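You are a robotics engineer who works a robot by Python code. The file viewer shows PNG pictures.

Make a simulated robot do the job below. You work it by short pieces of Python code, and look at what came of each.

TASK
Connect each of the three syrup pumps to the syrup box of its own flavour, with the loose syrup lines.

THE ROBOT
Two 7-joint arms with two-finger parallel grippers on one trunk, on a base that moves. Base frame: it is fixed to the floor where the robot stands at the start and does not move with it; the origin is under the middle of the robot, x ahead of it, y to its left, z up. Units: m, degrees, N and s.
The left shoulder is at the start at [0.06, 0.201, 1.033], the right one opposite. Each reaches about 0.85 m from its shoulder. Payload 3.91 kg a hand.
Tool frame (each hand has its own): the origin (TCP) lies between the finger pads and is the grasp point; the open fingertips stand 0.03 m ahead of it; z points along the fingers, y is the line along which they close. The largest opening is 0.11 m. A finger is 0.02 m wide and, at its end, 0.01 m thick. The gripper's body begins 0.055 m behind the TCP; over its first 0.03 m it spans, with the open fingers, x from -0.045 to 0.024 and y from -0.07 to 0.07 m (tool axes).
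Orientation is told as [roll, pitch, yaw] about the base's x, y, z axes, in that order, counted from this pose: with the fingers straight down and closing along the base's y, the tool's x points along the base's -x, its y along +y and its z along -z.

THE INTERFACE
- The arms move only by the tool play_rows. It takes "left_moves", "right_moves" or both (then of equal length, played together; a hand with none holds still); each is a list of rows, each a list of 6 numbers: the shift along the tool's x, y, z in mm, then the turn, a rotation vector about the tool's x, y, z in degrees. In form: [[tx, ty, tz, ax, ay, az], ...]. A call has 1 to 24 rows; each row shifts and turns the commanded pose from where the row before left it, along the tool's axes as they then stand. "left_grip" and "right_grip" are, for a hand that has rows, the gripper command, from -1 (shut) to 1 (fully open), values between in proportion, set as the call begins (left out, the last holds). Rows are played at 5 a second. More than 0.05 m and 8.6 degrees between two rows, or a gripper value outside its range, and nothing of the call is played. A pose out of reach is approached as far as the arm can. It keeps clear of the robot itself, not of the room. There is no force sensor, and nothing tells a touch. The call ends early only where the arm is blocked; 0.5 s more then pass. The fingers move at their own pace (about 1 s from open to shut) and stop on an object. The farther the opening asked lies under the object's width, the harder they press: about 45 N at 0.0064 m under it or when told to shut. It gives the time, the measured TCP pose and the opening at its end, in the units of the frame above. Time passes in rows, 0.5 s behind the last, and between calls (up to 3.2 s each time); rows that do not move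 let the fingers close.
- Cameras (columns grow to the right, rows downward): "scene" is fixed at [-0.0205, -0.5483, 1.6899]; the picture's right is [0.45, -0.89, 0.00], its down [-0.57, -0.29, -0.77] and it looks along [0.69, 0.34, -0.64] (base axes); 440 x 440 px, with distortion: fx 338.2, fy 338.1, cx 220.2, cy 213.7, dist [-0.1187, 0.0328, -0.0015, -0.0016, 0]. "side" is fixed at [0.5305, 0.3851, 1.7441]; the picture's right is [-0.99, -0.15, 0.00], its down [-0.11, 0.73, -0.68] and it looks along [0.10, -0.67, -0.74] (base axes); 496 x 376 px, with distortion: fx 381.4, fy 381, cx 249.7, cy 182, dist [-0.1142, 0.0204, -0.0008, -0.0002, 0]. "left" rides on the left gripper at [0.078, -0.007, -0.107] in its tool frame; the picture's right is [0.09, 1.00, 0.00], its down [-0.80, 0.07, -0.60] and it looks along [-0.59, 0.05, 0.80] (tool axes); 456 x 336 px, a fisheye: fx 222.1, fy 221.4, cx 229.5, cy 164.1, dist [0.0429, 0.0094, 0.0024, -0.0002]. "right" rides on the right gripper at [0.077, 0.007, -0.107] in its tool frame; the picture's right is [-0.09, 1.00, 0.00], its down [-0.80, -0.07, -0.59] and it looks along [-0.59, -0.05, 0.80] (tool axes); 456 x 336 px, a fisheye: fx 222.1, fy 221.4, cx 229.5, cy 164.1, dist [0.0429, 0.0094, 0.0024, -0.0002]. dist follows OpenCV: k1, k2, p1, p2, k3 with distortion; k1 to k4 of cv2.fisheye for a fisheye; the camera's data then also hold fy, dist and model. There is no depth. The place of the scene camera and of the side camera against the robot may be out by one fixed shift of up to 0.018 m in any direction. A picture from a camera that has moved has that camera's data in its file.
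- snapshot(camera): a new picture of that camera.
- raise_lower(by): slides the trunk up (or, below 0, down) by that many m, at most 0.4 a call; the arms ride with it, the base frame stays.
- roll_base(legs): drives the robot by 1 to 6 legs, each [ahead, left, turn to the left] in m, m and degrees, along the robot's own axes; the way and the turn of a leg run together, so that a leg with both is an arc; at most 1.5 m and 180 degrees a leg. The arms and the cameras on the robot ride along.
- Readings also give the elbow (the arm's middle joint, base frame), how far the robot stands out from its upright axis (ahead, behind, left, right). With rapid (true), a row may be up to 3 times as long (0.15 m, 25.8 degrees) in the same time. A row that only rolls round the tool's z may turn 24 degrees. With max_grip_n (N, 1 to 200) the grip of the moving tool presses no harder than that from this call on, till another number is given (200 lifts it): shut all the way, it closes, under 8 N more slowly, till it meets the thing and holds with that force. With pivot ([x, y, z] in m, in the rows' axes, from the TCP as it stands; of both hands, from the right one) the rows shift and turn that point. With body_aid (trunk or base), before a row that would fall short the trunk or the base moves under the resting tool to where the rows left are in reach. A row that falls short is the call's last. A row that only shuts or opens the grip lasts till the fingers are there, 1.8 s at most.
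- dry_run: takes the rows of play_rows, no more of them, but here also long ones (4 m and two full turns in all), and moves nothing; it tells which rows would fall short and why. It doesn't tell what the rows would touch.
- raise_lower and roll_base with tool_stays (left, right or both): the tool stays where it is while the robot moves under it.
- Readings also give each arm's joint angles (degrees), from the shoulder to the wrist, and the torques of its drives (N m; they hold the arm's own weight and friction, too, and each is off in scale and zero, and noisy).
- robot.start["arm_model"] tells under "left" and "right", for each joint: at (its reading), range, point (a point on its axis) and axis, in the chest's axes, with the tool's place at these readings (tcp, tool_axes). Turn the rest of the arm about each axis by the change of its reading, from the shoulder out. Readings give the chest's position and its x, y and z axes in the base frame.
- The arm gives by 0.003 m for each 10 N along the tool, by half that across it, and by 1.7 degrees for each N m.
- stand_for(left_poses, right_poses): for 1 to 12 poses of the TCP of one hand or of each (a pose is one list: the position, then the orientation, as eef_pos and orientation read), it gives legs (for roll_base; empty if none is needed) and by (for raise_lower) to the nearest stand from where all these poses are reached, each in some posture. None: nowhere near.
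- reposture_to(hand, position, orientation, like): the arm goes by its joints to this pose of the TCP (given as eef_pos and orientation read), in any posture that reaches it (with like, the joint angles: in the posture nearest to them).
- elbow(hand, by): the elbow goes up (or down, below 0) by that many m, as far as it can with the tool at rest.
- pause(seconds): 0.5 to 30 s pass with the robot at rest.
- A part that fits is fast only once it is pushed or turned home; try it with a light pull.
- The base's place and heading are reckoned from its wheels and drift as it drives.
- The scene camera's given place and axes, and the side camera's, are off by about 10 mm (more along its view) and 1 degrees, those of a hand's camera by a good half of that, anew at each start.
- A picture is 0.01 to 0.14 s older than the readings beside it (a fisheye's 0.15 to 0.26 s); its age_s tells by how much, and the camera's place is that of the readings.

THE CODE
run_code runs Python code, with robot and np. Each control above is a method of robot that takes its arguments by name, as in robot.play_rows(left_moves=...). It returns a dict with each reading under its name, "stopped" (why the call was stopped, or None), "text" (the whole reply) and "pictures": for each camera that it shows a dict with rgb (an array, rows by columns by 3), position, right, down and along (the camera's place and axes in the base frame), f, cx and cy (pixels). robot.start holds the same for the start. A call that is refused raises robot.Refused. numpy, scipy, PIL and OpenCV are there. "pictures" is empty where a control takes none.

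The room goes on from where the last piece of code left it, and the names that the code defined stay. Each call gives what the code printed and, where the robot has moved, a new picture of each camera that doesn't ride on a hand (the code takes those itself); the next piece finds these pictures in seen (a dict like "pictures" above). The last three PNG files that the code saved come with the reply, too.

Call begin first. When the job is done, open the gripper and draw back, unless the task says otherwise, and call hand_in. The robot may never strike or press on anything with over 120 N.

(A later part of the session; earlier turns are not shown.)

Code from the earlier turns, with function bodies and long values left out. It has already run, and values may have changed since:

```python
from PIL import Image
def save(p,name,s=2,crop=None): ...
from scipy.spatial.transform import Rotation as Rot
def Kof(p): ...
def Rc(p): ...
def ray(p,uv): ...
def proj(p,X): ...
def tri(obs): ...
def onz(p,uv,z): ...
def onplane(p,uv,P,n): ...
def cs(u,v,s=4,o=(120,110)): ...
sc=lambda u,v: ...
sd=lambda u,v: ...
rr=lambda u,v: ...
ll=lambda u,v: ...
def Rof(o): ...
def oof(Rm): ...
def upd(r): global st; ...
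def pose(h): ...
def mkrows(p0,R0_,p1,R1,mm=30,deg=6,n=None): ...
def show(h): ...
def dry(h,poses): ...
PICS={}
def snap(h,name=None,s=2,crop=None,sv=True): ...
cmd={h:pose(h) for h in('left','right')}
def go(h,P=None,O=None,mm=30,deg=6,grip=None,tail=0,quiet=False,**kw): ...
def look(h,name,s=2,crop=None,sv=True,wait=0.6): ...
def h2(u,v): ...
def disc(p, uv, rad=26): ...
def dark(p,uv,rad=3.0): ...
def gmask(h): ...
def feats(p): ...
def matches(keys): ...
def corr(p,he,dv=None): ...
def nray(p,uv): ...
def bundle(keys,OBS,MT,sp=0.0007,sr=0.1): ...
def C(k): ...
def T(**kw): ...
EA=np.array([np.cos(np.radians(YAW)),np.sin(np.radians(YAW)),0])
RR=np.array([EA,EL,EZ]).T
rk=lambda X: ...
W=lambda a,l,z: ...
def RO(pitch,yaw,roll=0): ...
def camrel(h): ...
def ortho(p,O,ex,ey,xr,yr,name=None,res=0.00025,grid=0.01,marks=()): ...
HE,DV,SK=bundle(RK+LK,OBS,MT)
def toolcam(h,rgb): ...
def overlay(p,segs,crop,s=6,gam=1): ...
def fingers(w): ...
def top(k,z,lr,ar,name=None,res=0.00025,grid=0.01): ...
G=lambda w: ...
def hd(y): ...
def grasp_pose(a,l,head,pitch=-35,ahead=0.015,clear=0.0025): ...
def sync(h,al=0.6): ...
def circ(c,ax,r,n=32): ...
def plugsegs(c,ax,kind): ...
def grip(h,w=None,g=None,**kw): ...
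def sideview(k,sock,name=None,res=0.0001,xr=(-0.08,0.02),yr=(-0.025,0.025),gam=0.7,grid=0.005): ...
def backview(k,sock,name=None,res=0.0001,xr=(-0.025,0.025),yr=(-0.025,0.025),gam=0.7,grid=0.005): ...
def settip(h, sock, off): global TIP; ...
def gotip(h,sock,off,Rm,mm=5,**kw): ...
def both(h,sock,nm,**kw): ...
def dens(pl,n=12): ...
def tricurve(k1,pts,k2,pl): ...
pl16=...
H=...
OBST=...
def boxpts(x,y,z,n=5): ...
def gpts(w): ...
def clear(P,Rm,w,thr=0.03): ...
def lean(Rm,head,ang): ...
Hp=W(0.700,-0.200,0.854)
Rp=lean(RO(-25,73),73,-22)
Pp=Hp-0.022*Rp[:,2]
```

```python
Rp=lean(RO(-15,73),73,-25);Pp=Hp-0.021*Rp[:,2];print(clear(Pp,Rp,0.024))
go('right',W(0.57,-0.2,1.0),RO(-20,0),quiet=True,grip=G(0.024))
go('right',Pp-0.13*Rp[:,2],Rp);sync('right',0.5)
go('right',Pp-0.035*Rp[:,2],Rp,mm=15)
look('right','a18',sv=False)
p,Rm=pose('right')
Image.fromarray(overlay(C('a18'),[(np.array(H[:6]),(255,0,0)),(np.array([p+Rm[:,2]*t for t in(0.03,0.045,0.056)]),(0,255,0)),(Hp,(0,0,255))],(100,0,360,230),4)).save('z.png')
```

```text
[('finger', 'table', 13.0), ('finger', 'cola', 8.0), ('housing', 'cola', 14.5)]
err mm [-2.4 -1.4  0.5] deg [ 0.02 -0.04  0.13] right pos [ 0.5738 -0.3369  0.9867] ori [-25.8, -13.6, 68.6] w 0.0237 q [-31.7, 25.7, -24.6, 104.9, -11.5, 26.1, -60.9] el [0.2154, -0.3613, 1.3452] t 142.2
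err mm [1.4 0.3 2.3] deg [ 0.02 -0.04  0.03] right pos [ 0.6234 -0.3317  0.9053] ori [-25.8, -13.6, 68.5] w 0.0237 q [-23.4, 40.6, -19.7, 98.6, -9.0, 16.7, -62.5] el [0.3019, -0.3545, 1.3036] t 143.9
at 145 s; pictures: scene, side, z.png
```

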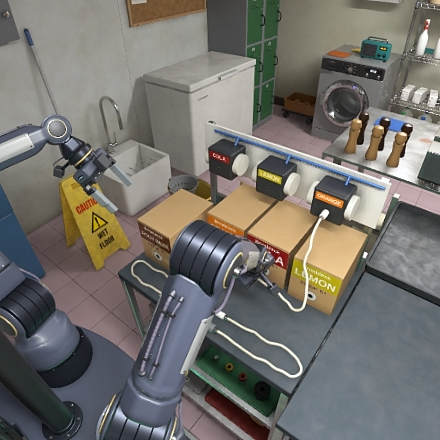

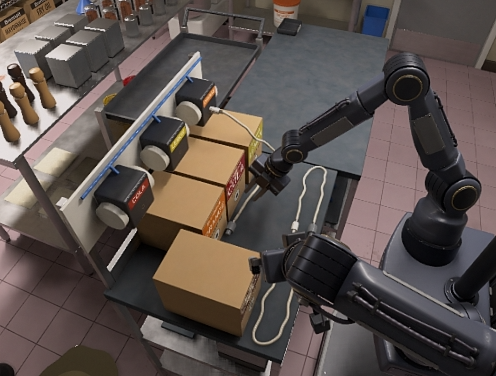

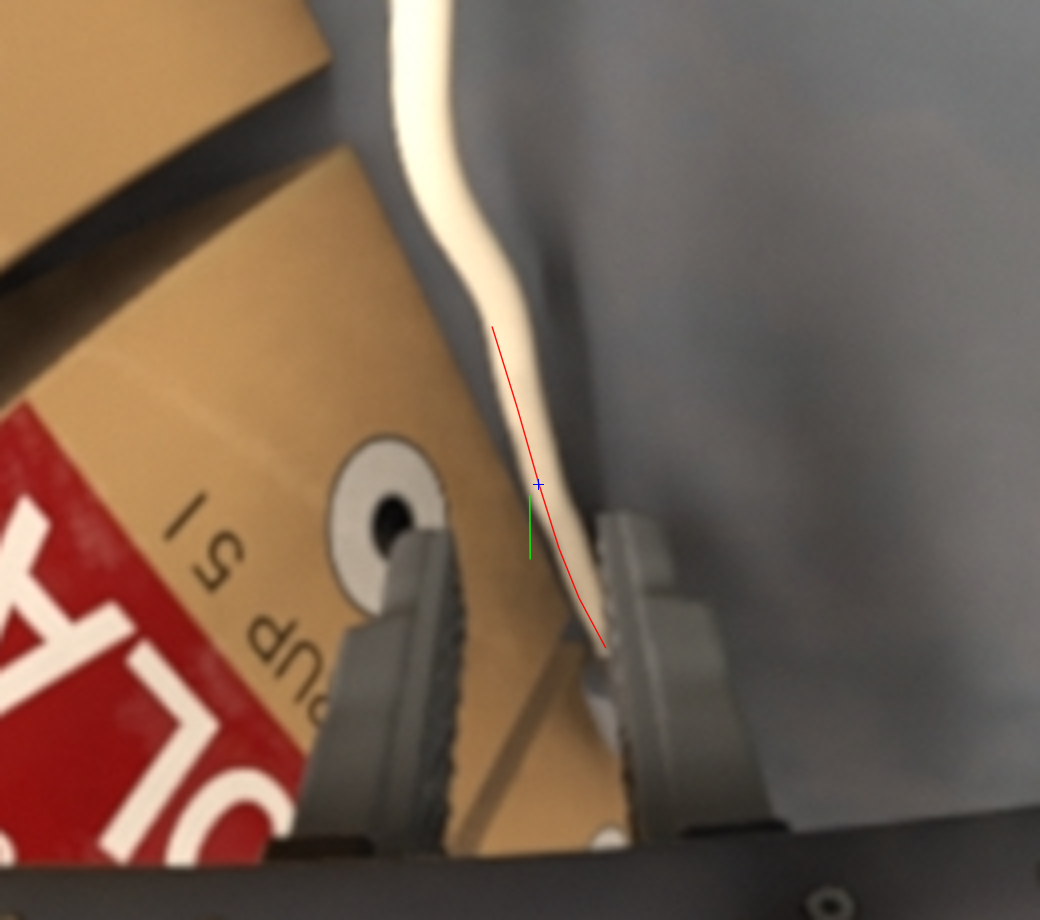

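```python
Pp2=Pp+0.003*Rp[:,1]
go('right',Pp2-0.03*Rp[:,2],Rp,mm=10,quiet=True)
go('right',Pp2,Rp,mm=10)
grip('right',g=-1,max_grip_n=15)
look('right','a19')
Rq=Rot.from_euler('z',-15,degrees=True).as_matrix()@Rp
Pq=W(0.605,-0.21,0.854)-0.021*Rq[:,2]
go('right',Pp2+[0,0,0.02]-0.02*EA,Rp,mm=8,quiet=True)
go('right',Pq+[0,0,0.02],Rq,mm=10,quiet=True)
go('right',Pq+[0,0,-0.005],Rq,mm=8)
look('right','a20')
```

```text
err mm [-0.3  0.7  2. ] deg [ 0.02 -0.04  0.03] right pos [ 0.6362 -0.3287  0.8731] ori [-25.8, -13.6, 68.5] w 0.0237 q [-21.2, 46.2, -18.4, 96.0, -8.8, 13.5, -62.3] el [0.3239, -0.3524, 1.2851] t 146.4
right pos [ 0.6365 -0.3285  0.8731] ori [-25.7, -13.3, 68.4] w 0.0069 q [-21.3, 46.3, -18.6, 95.8, -8.9, 14.0, -62.2] el [0.3247, -0.3499, 1.2828] t 148.1
err mm [2.6 0.2 0.3] deg [-0.01  0.09 -0.34] right pos [ 0.5464 -0.3195  0.8677] ori [-25.7, -13.5, 53.1] w 0.0069 q [-43.1, 44.5, -38.4, 116.1, -4.4, 2.8, -43.1] el [0.2862, -0.2717, 1.3156] t 153.2
at 154 s; pictures: scene, side, a19.png, a20.png
```

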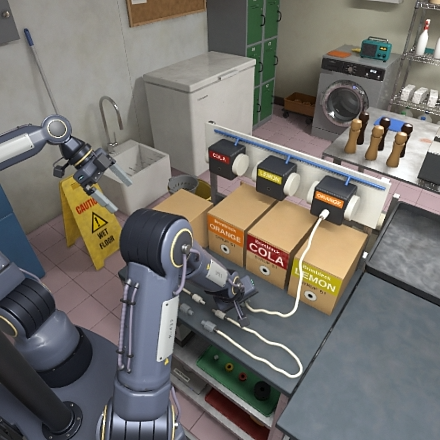

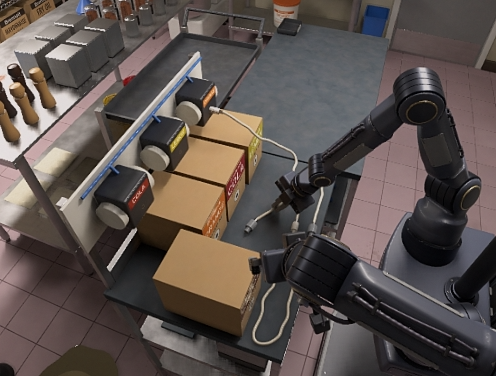

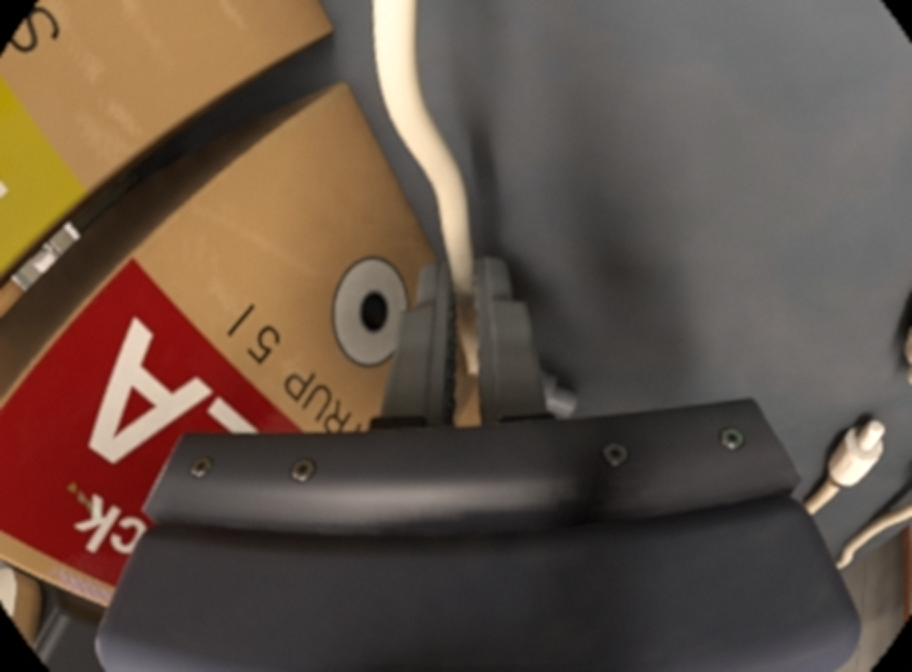

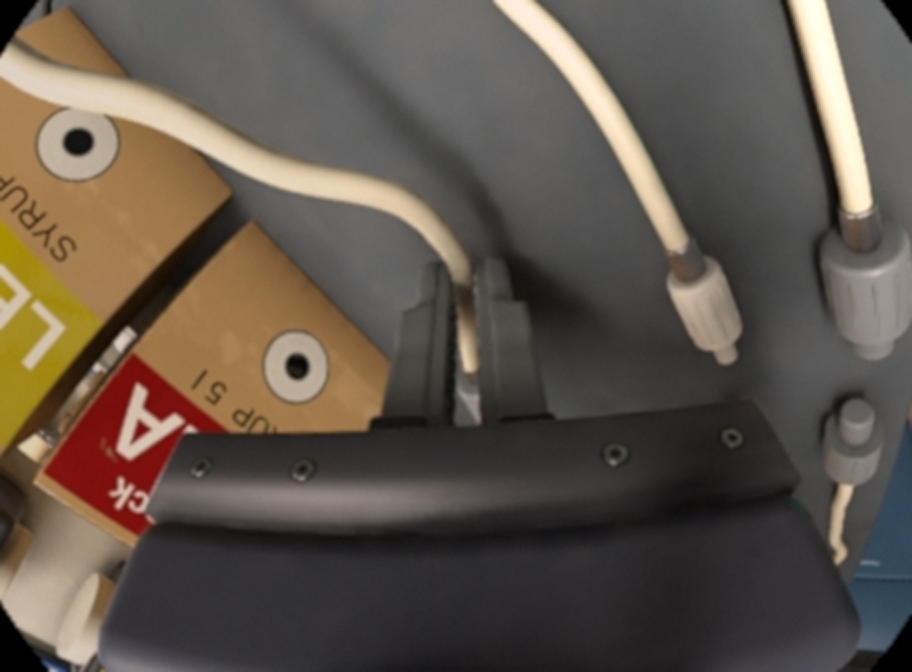

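```python
grip('right',0.012,max_grip_n=200)
grip('right',0.05)
c,Rm=cmd['right']
go('right',c-0.09*Rm[:,2],mm=15,quiet=True)
go('right',W(0.61,-0.14,0.99),RO(-5,70),mm=20,grip=1)
look('right','a21',wait=1.5)
top('a21',0.8345,(-0.3,0.0),(0.5,0.76),'t1',res=0.0003,grid=0.02);
```

```text
right pos [ 0.5467 -0.3194  0.8675] ori [-25.7, -13.4, 53.2] w 0.0121 q [-43.1, 44.6, -38.3, 116.0, -4.4, 2.8, -43.2] el [0.2858, -0.2775, 1.3137] t 154.6
right pos [ 0.5465 -0.3195  0.8677] ori [-25.9, -13.8, 53.2] w 0.0501 q [-42.9, 44.5, -38.2, 116.3, -4.4, 2.2, -43.2] el [0.287, -0.2754, 1.3152] t 155.6
err mm [3.8 1.2 1.6] deg [ 0.03 -0.14  0.09] right pos [ 0.5759 -0.2526  0.9916] ori [-0.1, -5.1, 59.1] w 0.1101 q [-42.9, 42.3, -34.0, 81.8, 7.8, 63.8, -58.4] el [0.2781, -0.2821, 1.3198] t 159.8
at 161 s; pictures: scene, side, a21.png, t1.png
```

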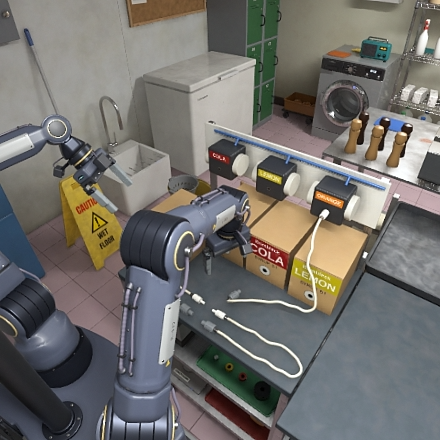

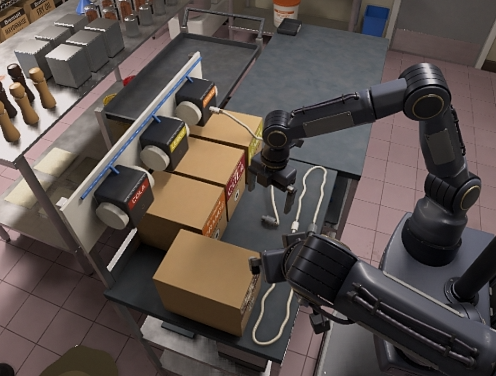

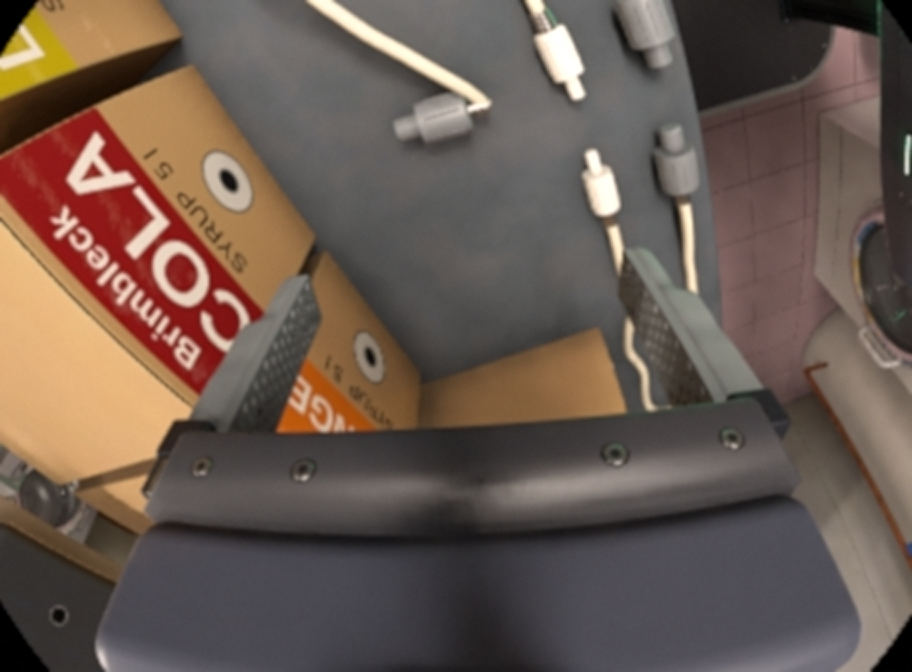

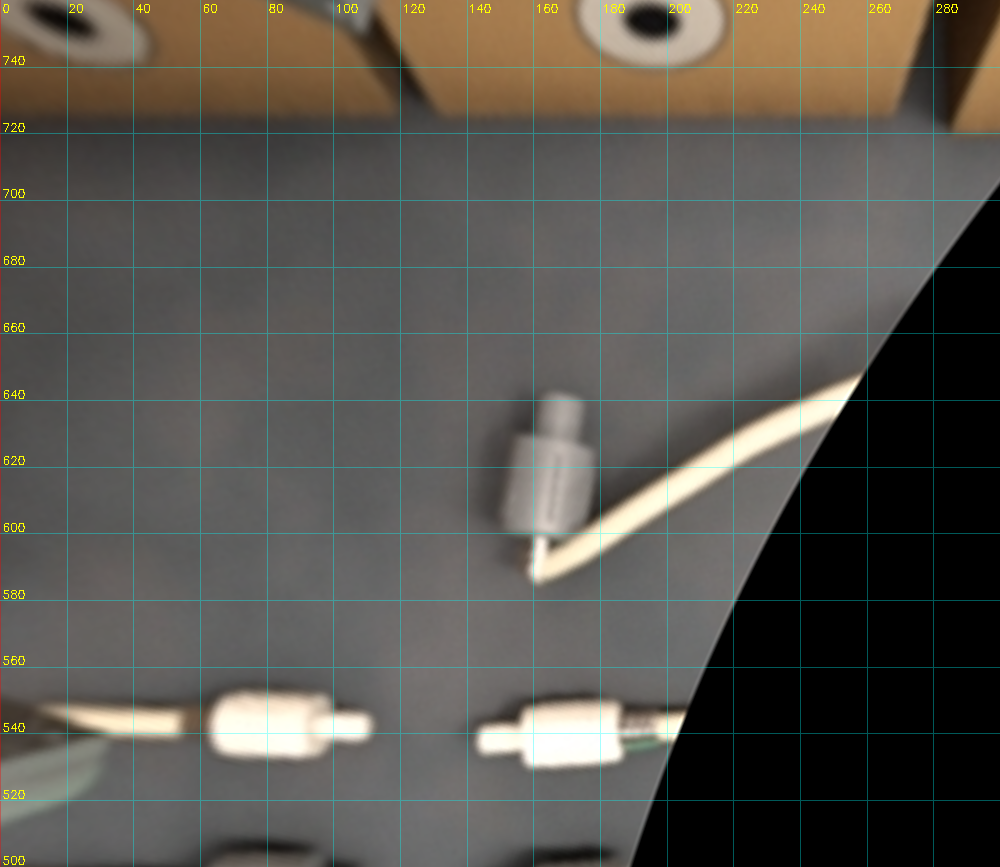

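```python
go('right',W(0.60,-0.165,0.93),RO(-10,-8),mm=20)
look('right','a22',wait=2)
top('a22',0.8345,(-0.27,-0.11),(0.56,0.68),'t1',res=0.00016,grid=0.01);
```

```text
err mm [ 2.7 -0.   0.9] deg [-0.38 -0.19  0.05] right pos [ 0.5602 -0.2765  0.9309] ori [-0.3, -10.3, -18.9] w 0.1101 q [-56.9, 51.7, -55.1, 96.1, 23.3, 46.0, 6.5] el [0.273, -0.2024, 1.3039] t 164.6
at 167 s; pictures: scene, side, a22.png, t1.png
```

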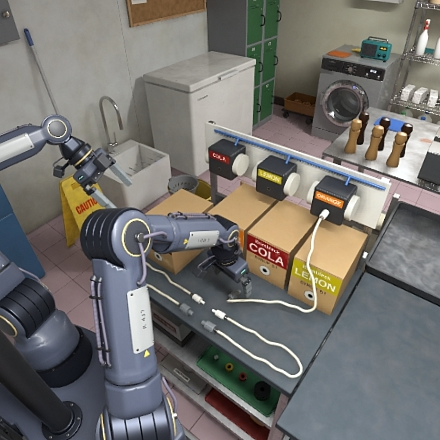

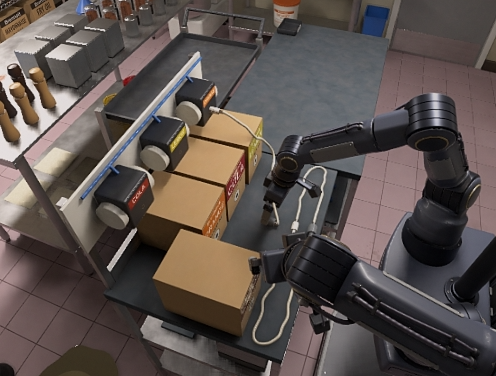

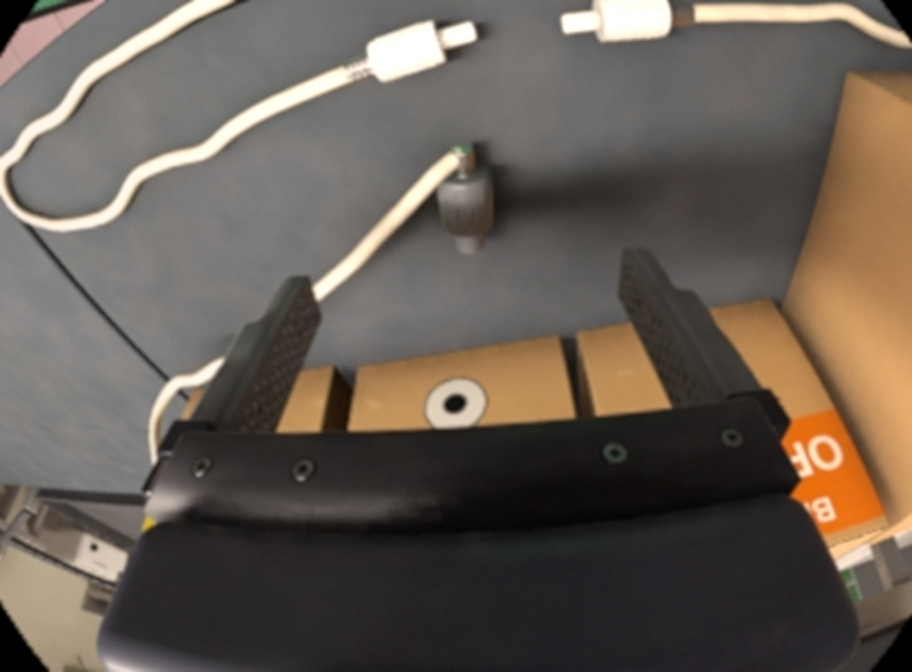

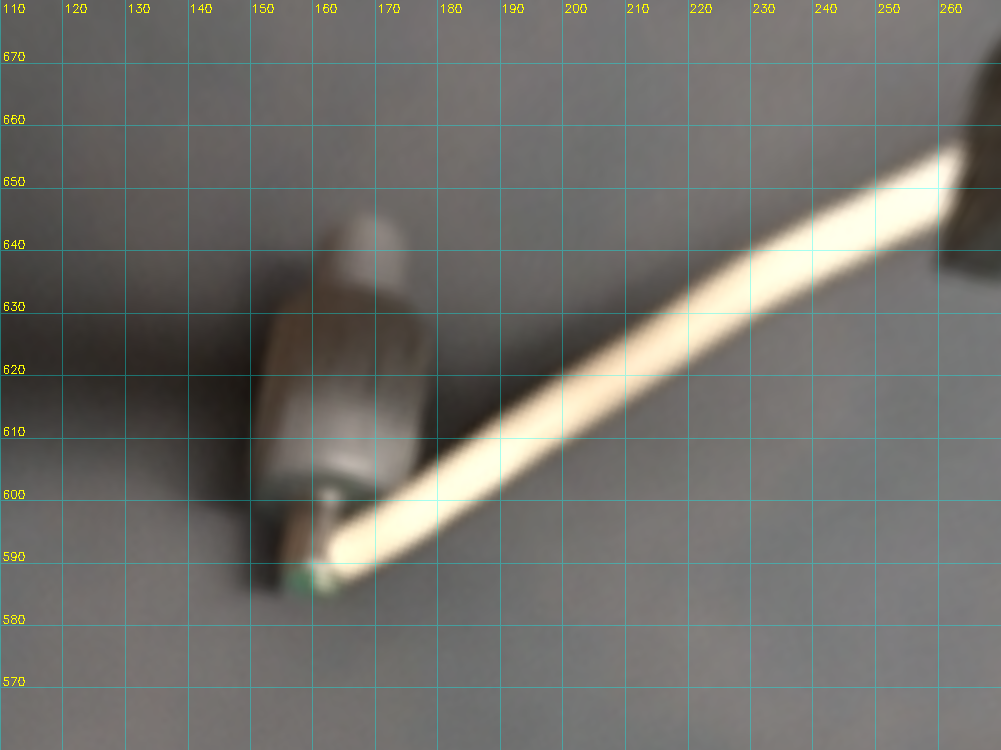

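```python
ZT=0.8215
sync('right',0.5)
gp,gR=grasp_pose(0.6145,-0.1635,-8,ahead=0.002,clear=0.003)
print(clear(gp,gR,0.035))
go('right',gp+[0,0,0.06],gR,mm=15,grip=G(0.035));sync('right',0.4)
go('right',gp+[0,0,0.03],gR,mm=10)
look('right','a23',sv=False)
def aim(h,k,c,head,kind,gp,gR,w,crop=(130,50,330,210)):
    S=plugsegs(c,hd(head),kind)+[(gp+pts[-4:]@gR.T if len(pts)>3 else gp+pts@gR.T,(255,255,0)) for pts,_ in fingers(w)]
    Image.fromarray(overlay(C(k),S,crop,6,0.75)).save('z.png')
aim('right','a23',W(0.6145,-0.165,0.8345),-8,'g',gp,gR,0.035)
```

```text
[('finger', 'table', 3.0)]
err mm [ 1.2 -0.8 -0.1] deg [-0.08  0.03 -0.06] right pos [ 0.5713 -0.2779  0.9147] ori [-0.1, -35.0, -19.0] w 0.0351 q [-64.3, 53.2, -55.2, 111.8, 26.5, 9.4, 7.9] el [0.2485, -0.1744, 1.3074] t 167.9
err mm [-1.5 -0.7  2.6] deg [-0.2   0.17 -0.27] right pos [ 0.5686 -0.2778  0.8874] ori [-0.3, -34.9, -19.1] w 0.0351 q [-60.4, 55.5, -50.5, 112.4, 27.3, 4.4, 7.9] el [0.27, -0.176, 1.2971] t 168.9
at 170 s; pictures: scene, side, z.png
```

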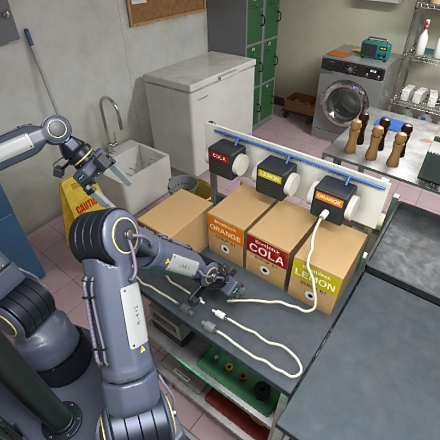

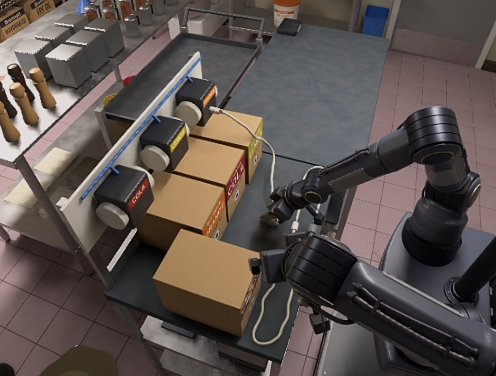

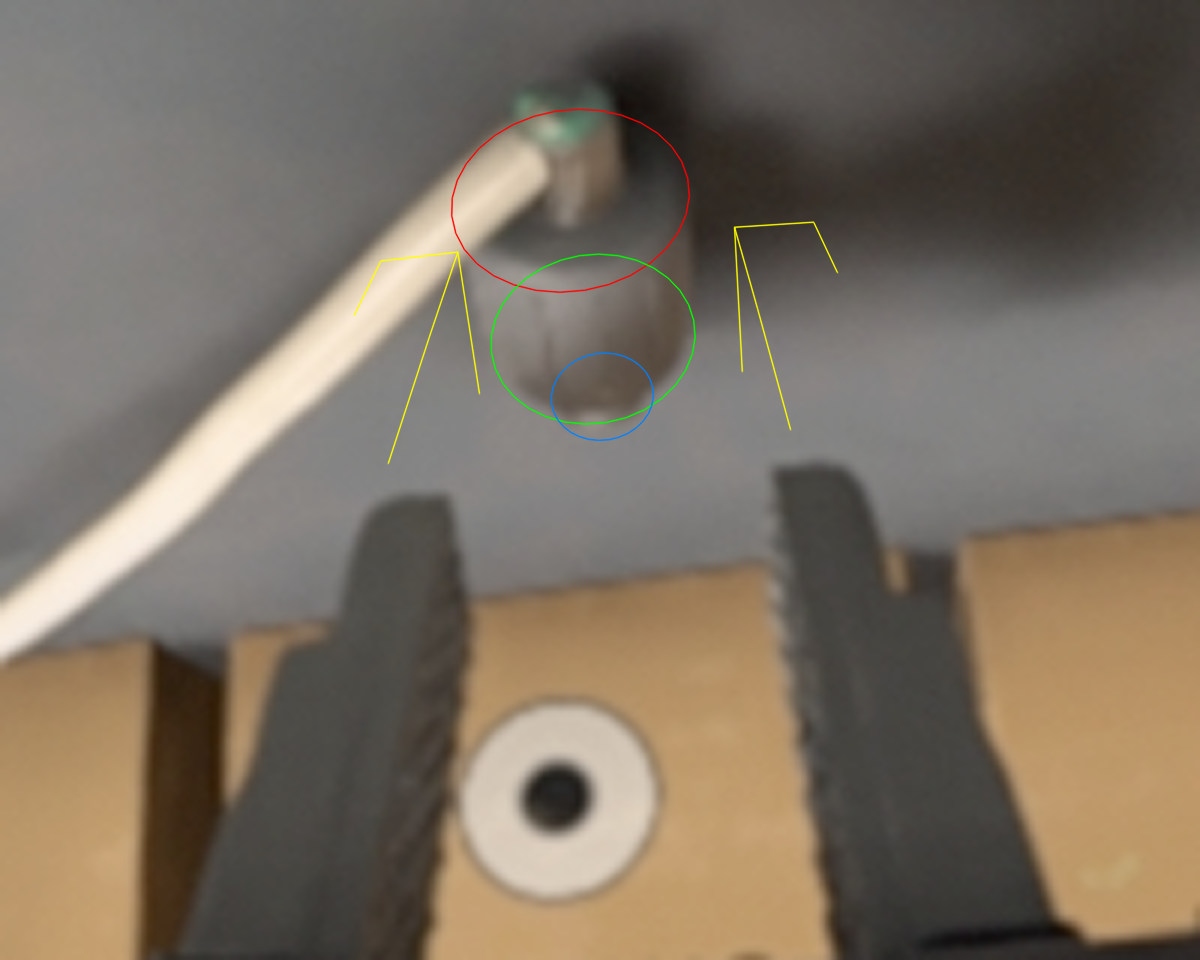

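```python
go('right',gp+[0,0,0.025]+0.005*hd(-8),gR,mm=10,quiet=True)
go('right',gp+0.004*hd(-8),gR,mm=7,quiet=True)
go('right',gp,gR,mm=4)
look('right','a24',sv=False)
grip('right',g=-1)
look('right','a25',sv=False)
go('right',gp+[0,0,0.03],gR,mm=10)
look('right','a26',sv=False)
cr=(170,80,300,200)
Image.fromarray(np.hstack([overlay(C(k),[],cr,3,.75) for k in('a24','a25','a26')])).save('z.png')
```

```text
err mm [0.2 1.7 0.6] deg [-0.05  0.12  0.04] right pos [ 0.5703 -0.2754  0.8554] ori [-0.1, -34.9, -18.9] w 0.0351 q [-56.0, 58.3, -45.6, 112.3, 27.7, -0.8, 8.1] el [0.2919, -0.1836, 1.2814] t 172.1
right pos [ 0.5707 -0.2753  0.8559] ori [-0.2, -34.9, -18.9] w 0.0233 q [-56.1, 58.4, -45.8, 112.2, 27.7, -0.5, 8.1] el [0.291, -0.1791, 1.2776] t 173.5
err mm [ 0.8  0.8 -0.4] deg [-0.12  0.15 -0.01] right pos [ 0.5709 -0.2763  0.8844] ori [-0.2, -34.9, -18.9] w 0.0233 q [-60.2, 55.8, -50.3, 112.0, 27.2, 4.5, 8.1] el [0.2703, -0.178, 1.2973] t 175.4
at 176 s; pictures: scene, side, z.png
```

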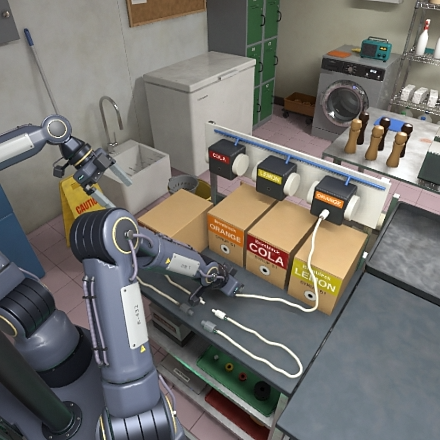

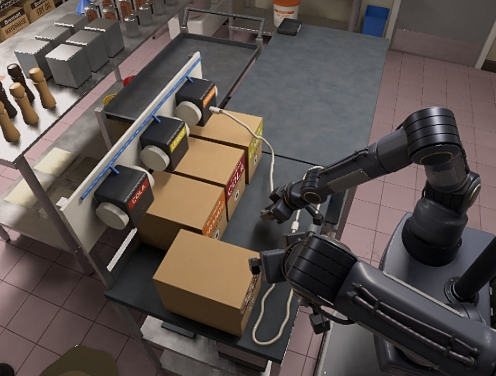

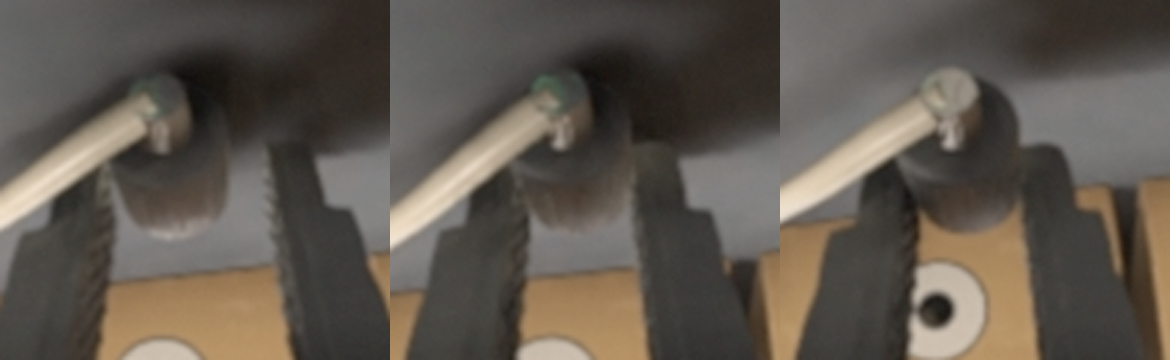

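```python
gp,gR=grasp_pose(0.645,-0.075,65,ahead=0.002,clear=0.003)
print(clear(gp,gR,0.035))
go('right',gp+[0,0,0.03],gR,mm=12,deg=5)
look('right','a27')
```

```text
[('finger', 'table', 3.0)]
err mm [1.6 0.  1.5] deg [ 0.03 -0.13 -0.26] right pos [ 0.6193 -0.1983  0.8863] ori [-0.1, -35.1, 53.8] w 0.0233 q [-1.1, 49.0, 17.8, 93.5, -11.1, 22.6, -47.0] el [0.3371, -0.428, 1.2428] t 179.6
at 180 s; pictures: scene, side, a27.png
```

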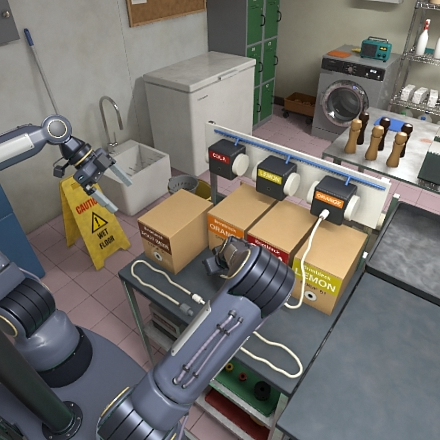

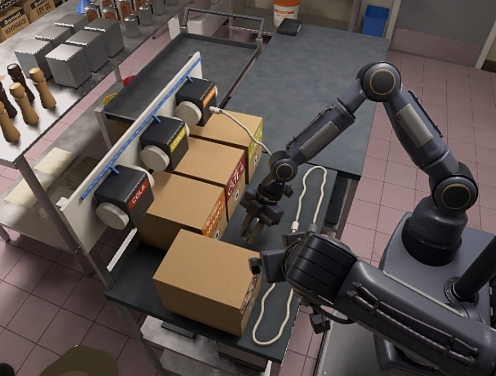

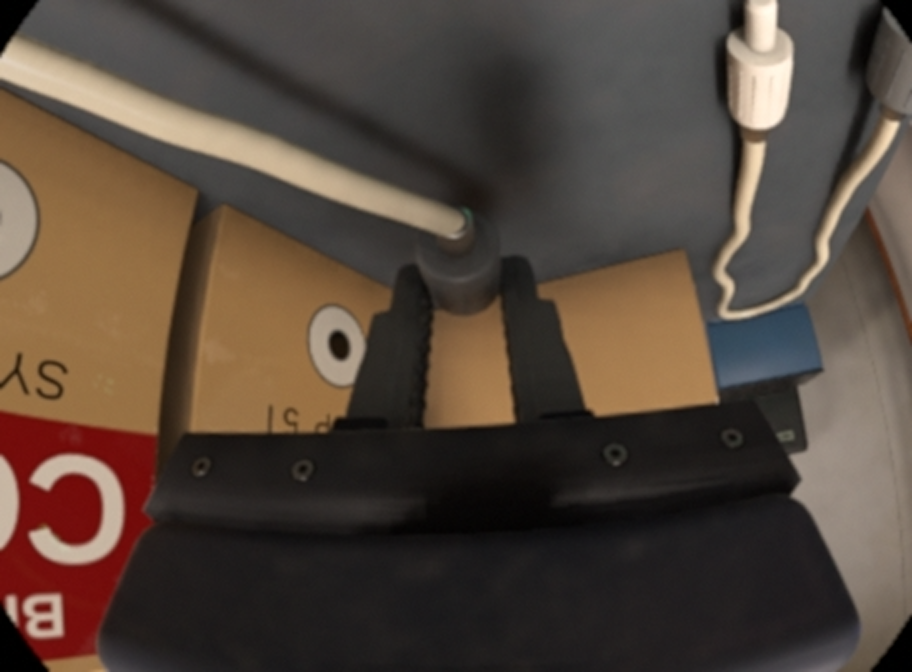

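```python
go('right',gp+[0,0,0.0005],gR,mm=8)
look('right','a28',sv=False)
grip('right',0.031)
look('right','a29',sv=False,wait=1.5)
go('right',gp-0.013*hd(65),gR,mm=4)
look('right','a30',sv=False)
cr=(160,70,310,200)
Image.fromarray(np.hstack([overlay(C(k),[],cr,3,.7) for k in('a28','a29','a30')])).save('z.png')
```

```text
err mm [ 1.8 -1.4  0.8] deg [ 0.03 -0.13 -0.36] right pos [ 0.6195 -0.1997  0.8561] ori [-0.1, -35.1, 53.7] w 0.0233 q [-0.2, 52.7, 17.1, 93.6, -12.0, 19.0, -47.9] el [0.3556, -0.4304, 1.2268] t 181.5
right pos [ 0.6196 -0.1999  0.8565] ori [-0.1, -35.0, 53.6] w 0.0312 q [-0.2, 52.6, 17.2, 93.5, -12.0, 19.3, -47.9] el [0.3515, -0.4279, 1.2236] t 183.4
err mm [0.8 0.8 0.8] deg [-0.08  0.06 -0.3 ] right pos [ 0.6108 -0.208   0.8556] ori [0.0, -34.9, 53.7] w 0.0312 q [1.7, 51.5, 17.8, 95.6, -12.1, 18.7, -49.0] el [0.3465, -0.44, 1.2286] t 186.2
at 187 s; pictures: scene, side, z.png
```

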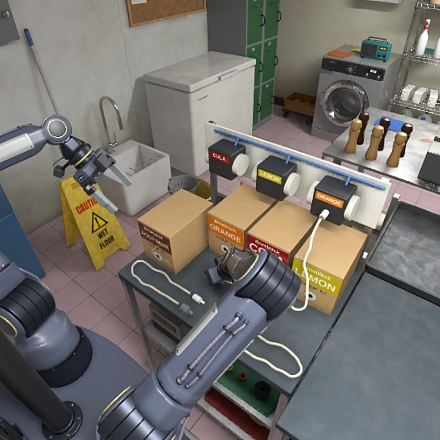

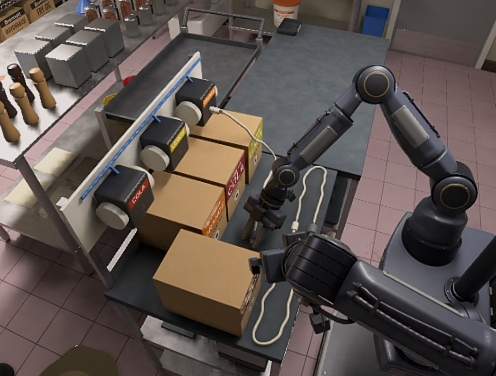

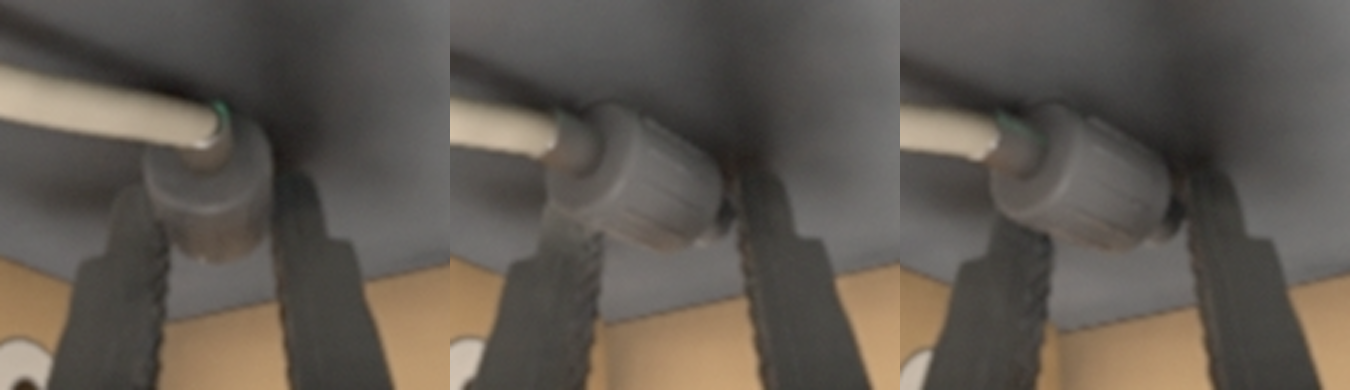

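```python
p=C('a30')
r_=rk(onz(p,(206.7,123.3),0.8345));f_=rk(onz(p,(231.7,135),0.8345));print(r_,f_,np.degrees(np.arctan2(f_[1]-r_[1],f_[0]-r_[0])),rk(pose('right')[0]))
top('a30',0.8345,(-0.16,-0.03),(0.58,0.72),'t1',res=0.00016,grid=0.01);save(PICS['a30'],'z')
```

```text
[ 0.6436 -0.109   0.8345] [ 0.6395 -0.0872  0.8345] 100.46566417916554 [ 0.6392 -0.0874  0.8554]
at 187 s; pictures: t1.png, z.png
```

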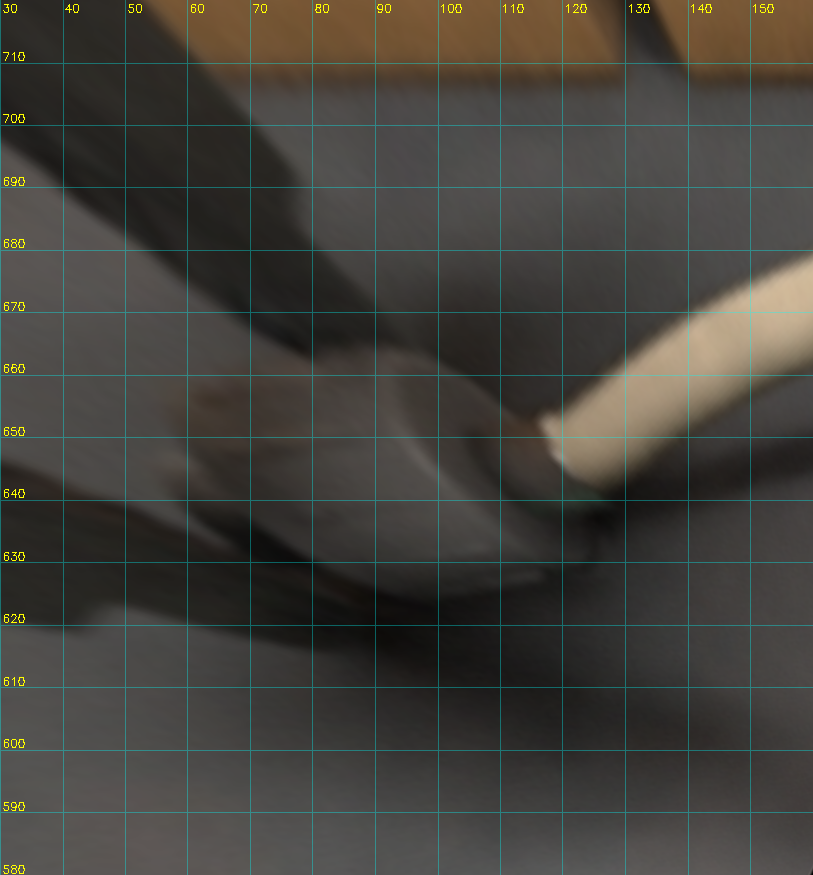

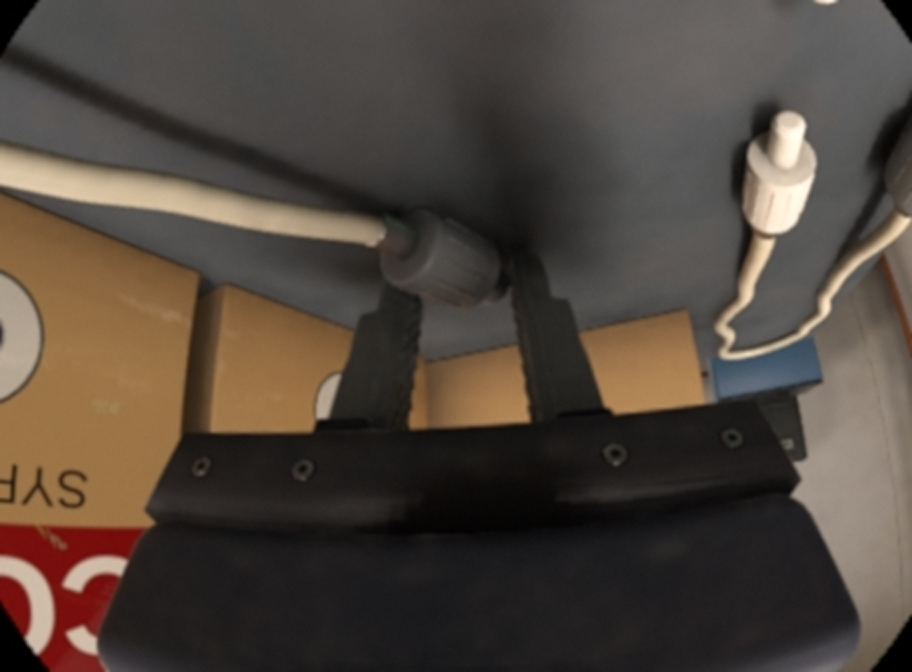

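```python
grip('right',0.05)
look('right','a31',sv=False,wait=1)
c,Rm=cmd['right']
go('right',c+[0,0,0.04],mm=10,quiet=True)
go('right',W(0.635,-0.10,0.93),RO(-8,90),mm=15,grip=G(0.07))
look('right','a32',wait=1)
top('a32',0.8345,(-0.2,-0.04),(0.58,0.73),'t1',res=0.0002,grid=0.01);
```

```text
right pos [ 0.6107 -0.2086  0.8546] ori [0.1, -34.8, 53.7] w 0.0505 q [1.7, 51.6, 17.8, 95.5, -12.1, 18.7, -48.9] el [0.3473, -0.44, 1.2267] t 187.5
err mm [0.3 0.1 1.7] deg [-0.15 -0.27  0.06] right pos [ 0.6046 -0.2192  0.9317] ori [-0.3, -7.9, 79.1] w 0.0706 q [-14.4, 49.1, 11.3, 77.3, -23.0, 60.8, -55.8] el [0.3418, -0.3751, 1.2635] t 191.9
at 193 s; pictures: scene, side, a32.png, t1.png
```

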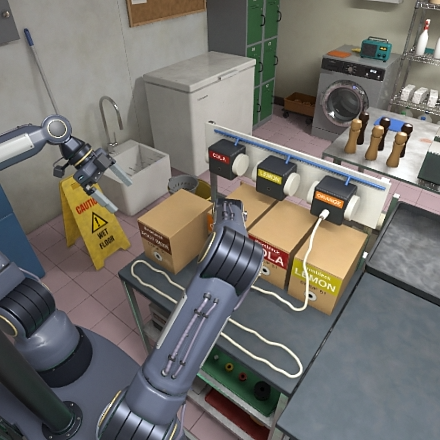

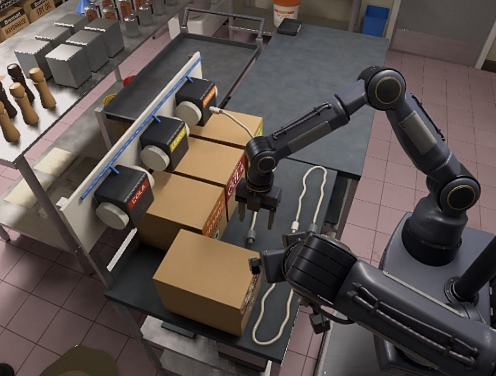

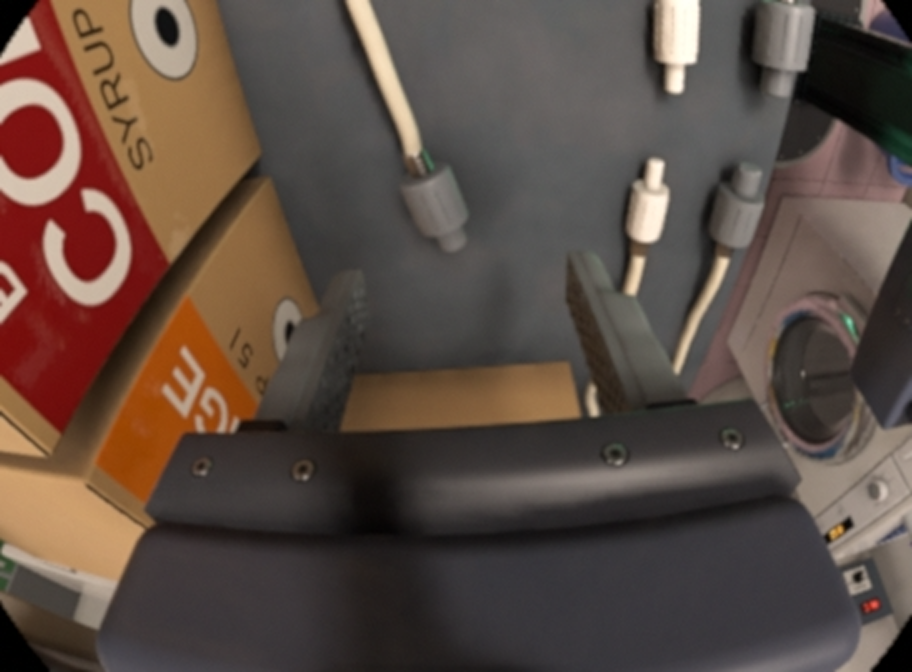

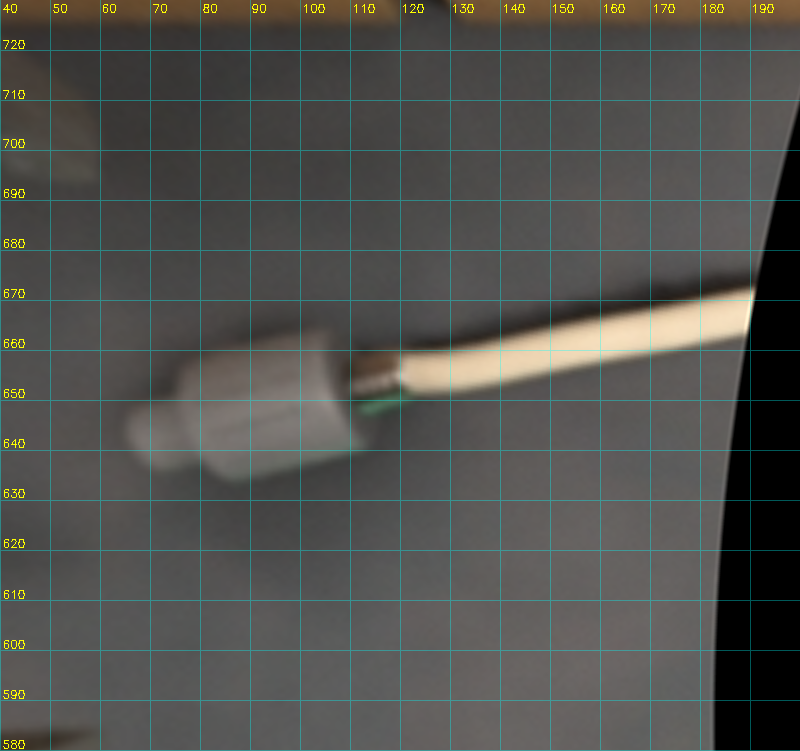

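```python
pc=W(0.649,-0.0965,0.8345)
gp,gR=grasp_pose(0.649,-0.0965,99,ahead=0.015,clear=0.003)
print(clear(gp,gR,0.04))
go('right',gp+[0,0,0.07],gR,mm=15,grip=G(0.04));sync('right',0.4)
go('right',gp+[0,0,0.03],gR,mm=10)
look('right','a33',sv=False)
aim('right','a33',pc,103,'g',gp,gR,0.04)
```

```text
[('finger', 'table', 3.0), ('housing', 'cola', 13.7), ('housing', 'orange', 24.1), ('wrist', 'cola', 16.6)]
err mm [1.7 0.7 0.6] deg [-0.2  -0.08  0.04] right pos [ 0.6198 -0.2329  0.9254] ori [-0.1, -34.8, 88.1] w 0.0402 q [7.2, 53.2, 27.8, 75.1, -8.0, 57.9, -83.2] el [0.3461, -0.4621, 1.2131] t 195.0
err mm [-0.2 -1.1  0.5] deg [-0.2  -0.08  0.04] right pos [ 0.6179 -0.2347  0.8853] ori [-0.1, -34.8, 88.1] w 0.0402 q [8.7, 56.7, 27.0, 76.3, -9.1, 53.8, -85.3] el [0.3554, -0.4628, 1.1924] t 196.4
at 197 s; pictures: scene, side, z.png
```

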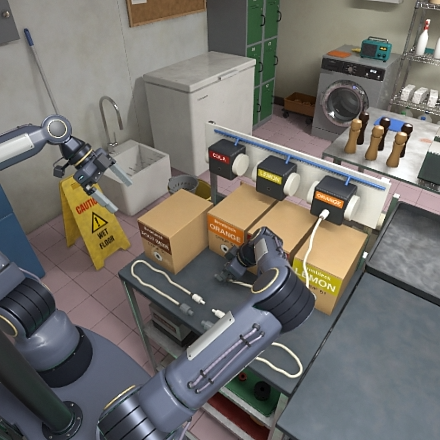

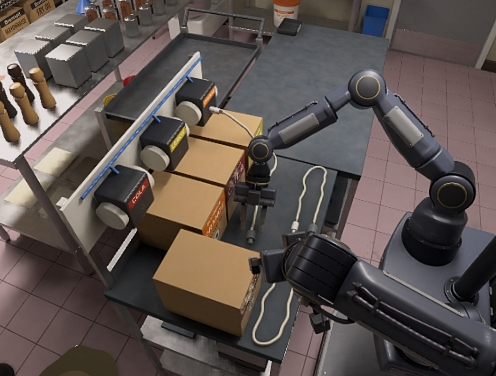

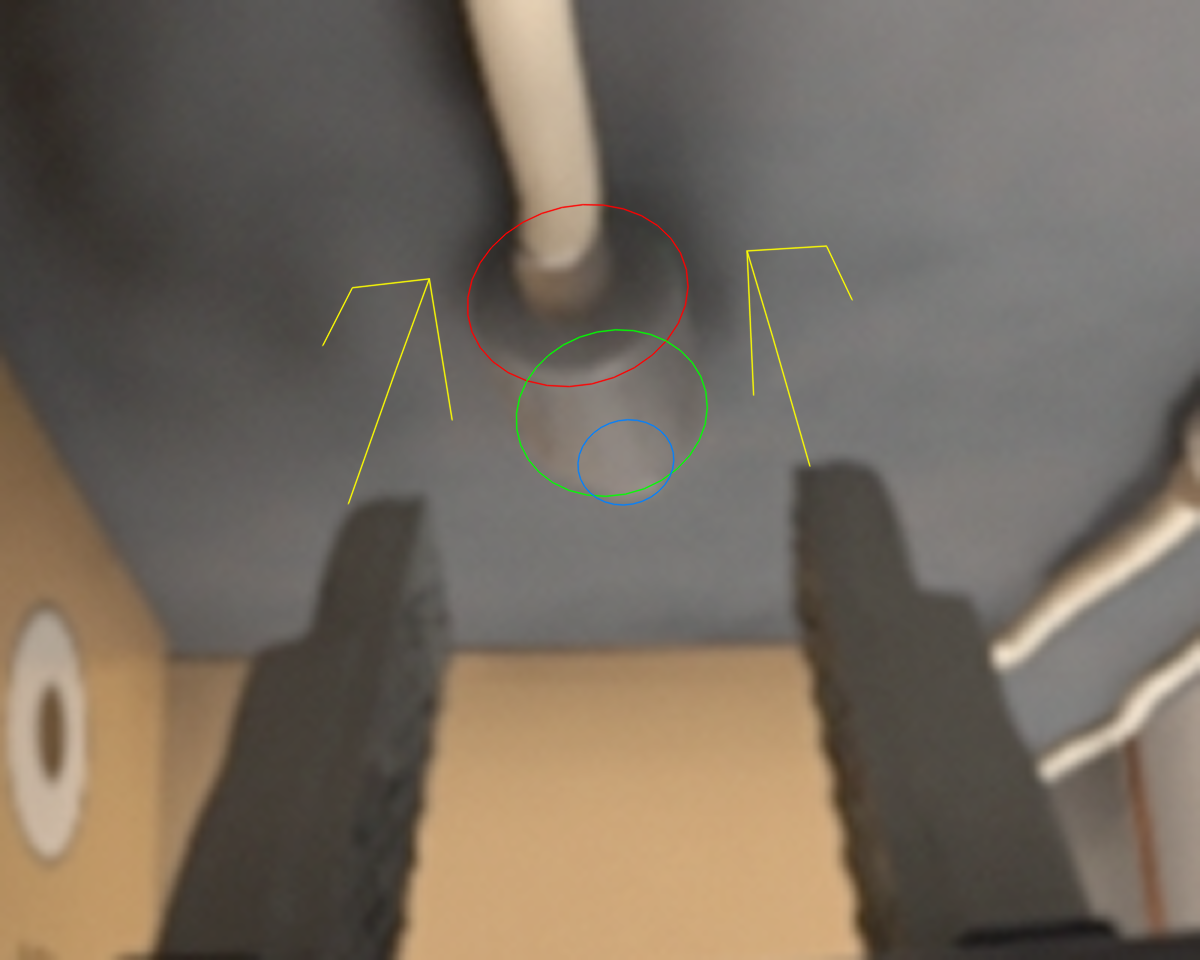

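```python
gp,gR=grasp_pose(0.6495,-0.0965,99,ahead=0.017,clear=0.003)
go('right',gp,gR,mm=8)
grip('right',g=-1)
look('right','a34',sv=False)
go('right',gp+[0,0,0.04]-0.015*EA,gR,mm=10,quiet=True)
go('right',W(0.615,-0.11,0.92),RO(-35,50),mm=15,deg=5)
look('right','a35')
PL,RL=W(0.535,-0.035,0.955),RO(-65,-42)
print(clear(PL,RL,0.012)); print(dry('left',[(W(0.47,0.04,1.08),RO(-55,-45)),(PL,RL)]))
```

```text
err mm [-0.9 -0.9  0.1] deg [-0.2  -0.08  0.04] right pos [ 0.6177 -0.2365  0.8549] ori [-0.1, -34.8, 88.1] w 0.0402 q [9.7, 59.7, 26.3, 76.5, -9.9, 51.1, -86.8] el [0.3641, -0.4704, 1.1786] t 198.2
right pos [ 0.6181 -0.2352  0.856 ] ori [0.0, -34.8, 88.0] w 0.0229 q [9.6, 59.6, 26.2, 76.6, -9.8, 51.1, -86.7] el [0.3641, -0.4704, 1.1786] t 199.0
err mm [ 0.3 -1.3  1.8] deg [0.25 0.08 0.07] right pos [ 0.583  -0.2266  0.9218] ori [0.3, -35.1, 38.9] w 0.0229 q [-10.9, 36.7, 4.8, 106.0, -1.7, 14.5, -38.4] el [0.2887, -0.4033, 1.3021] t 203.6
[]
every row is in reach
at 204 s; pictures: scene, side, a35.png
```

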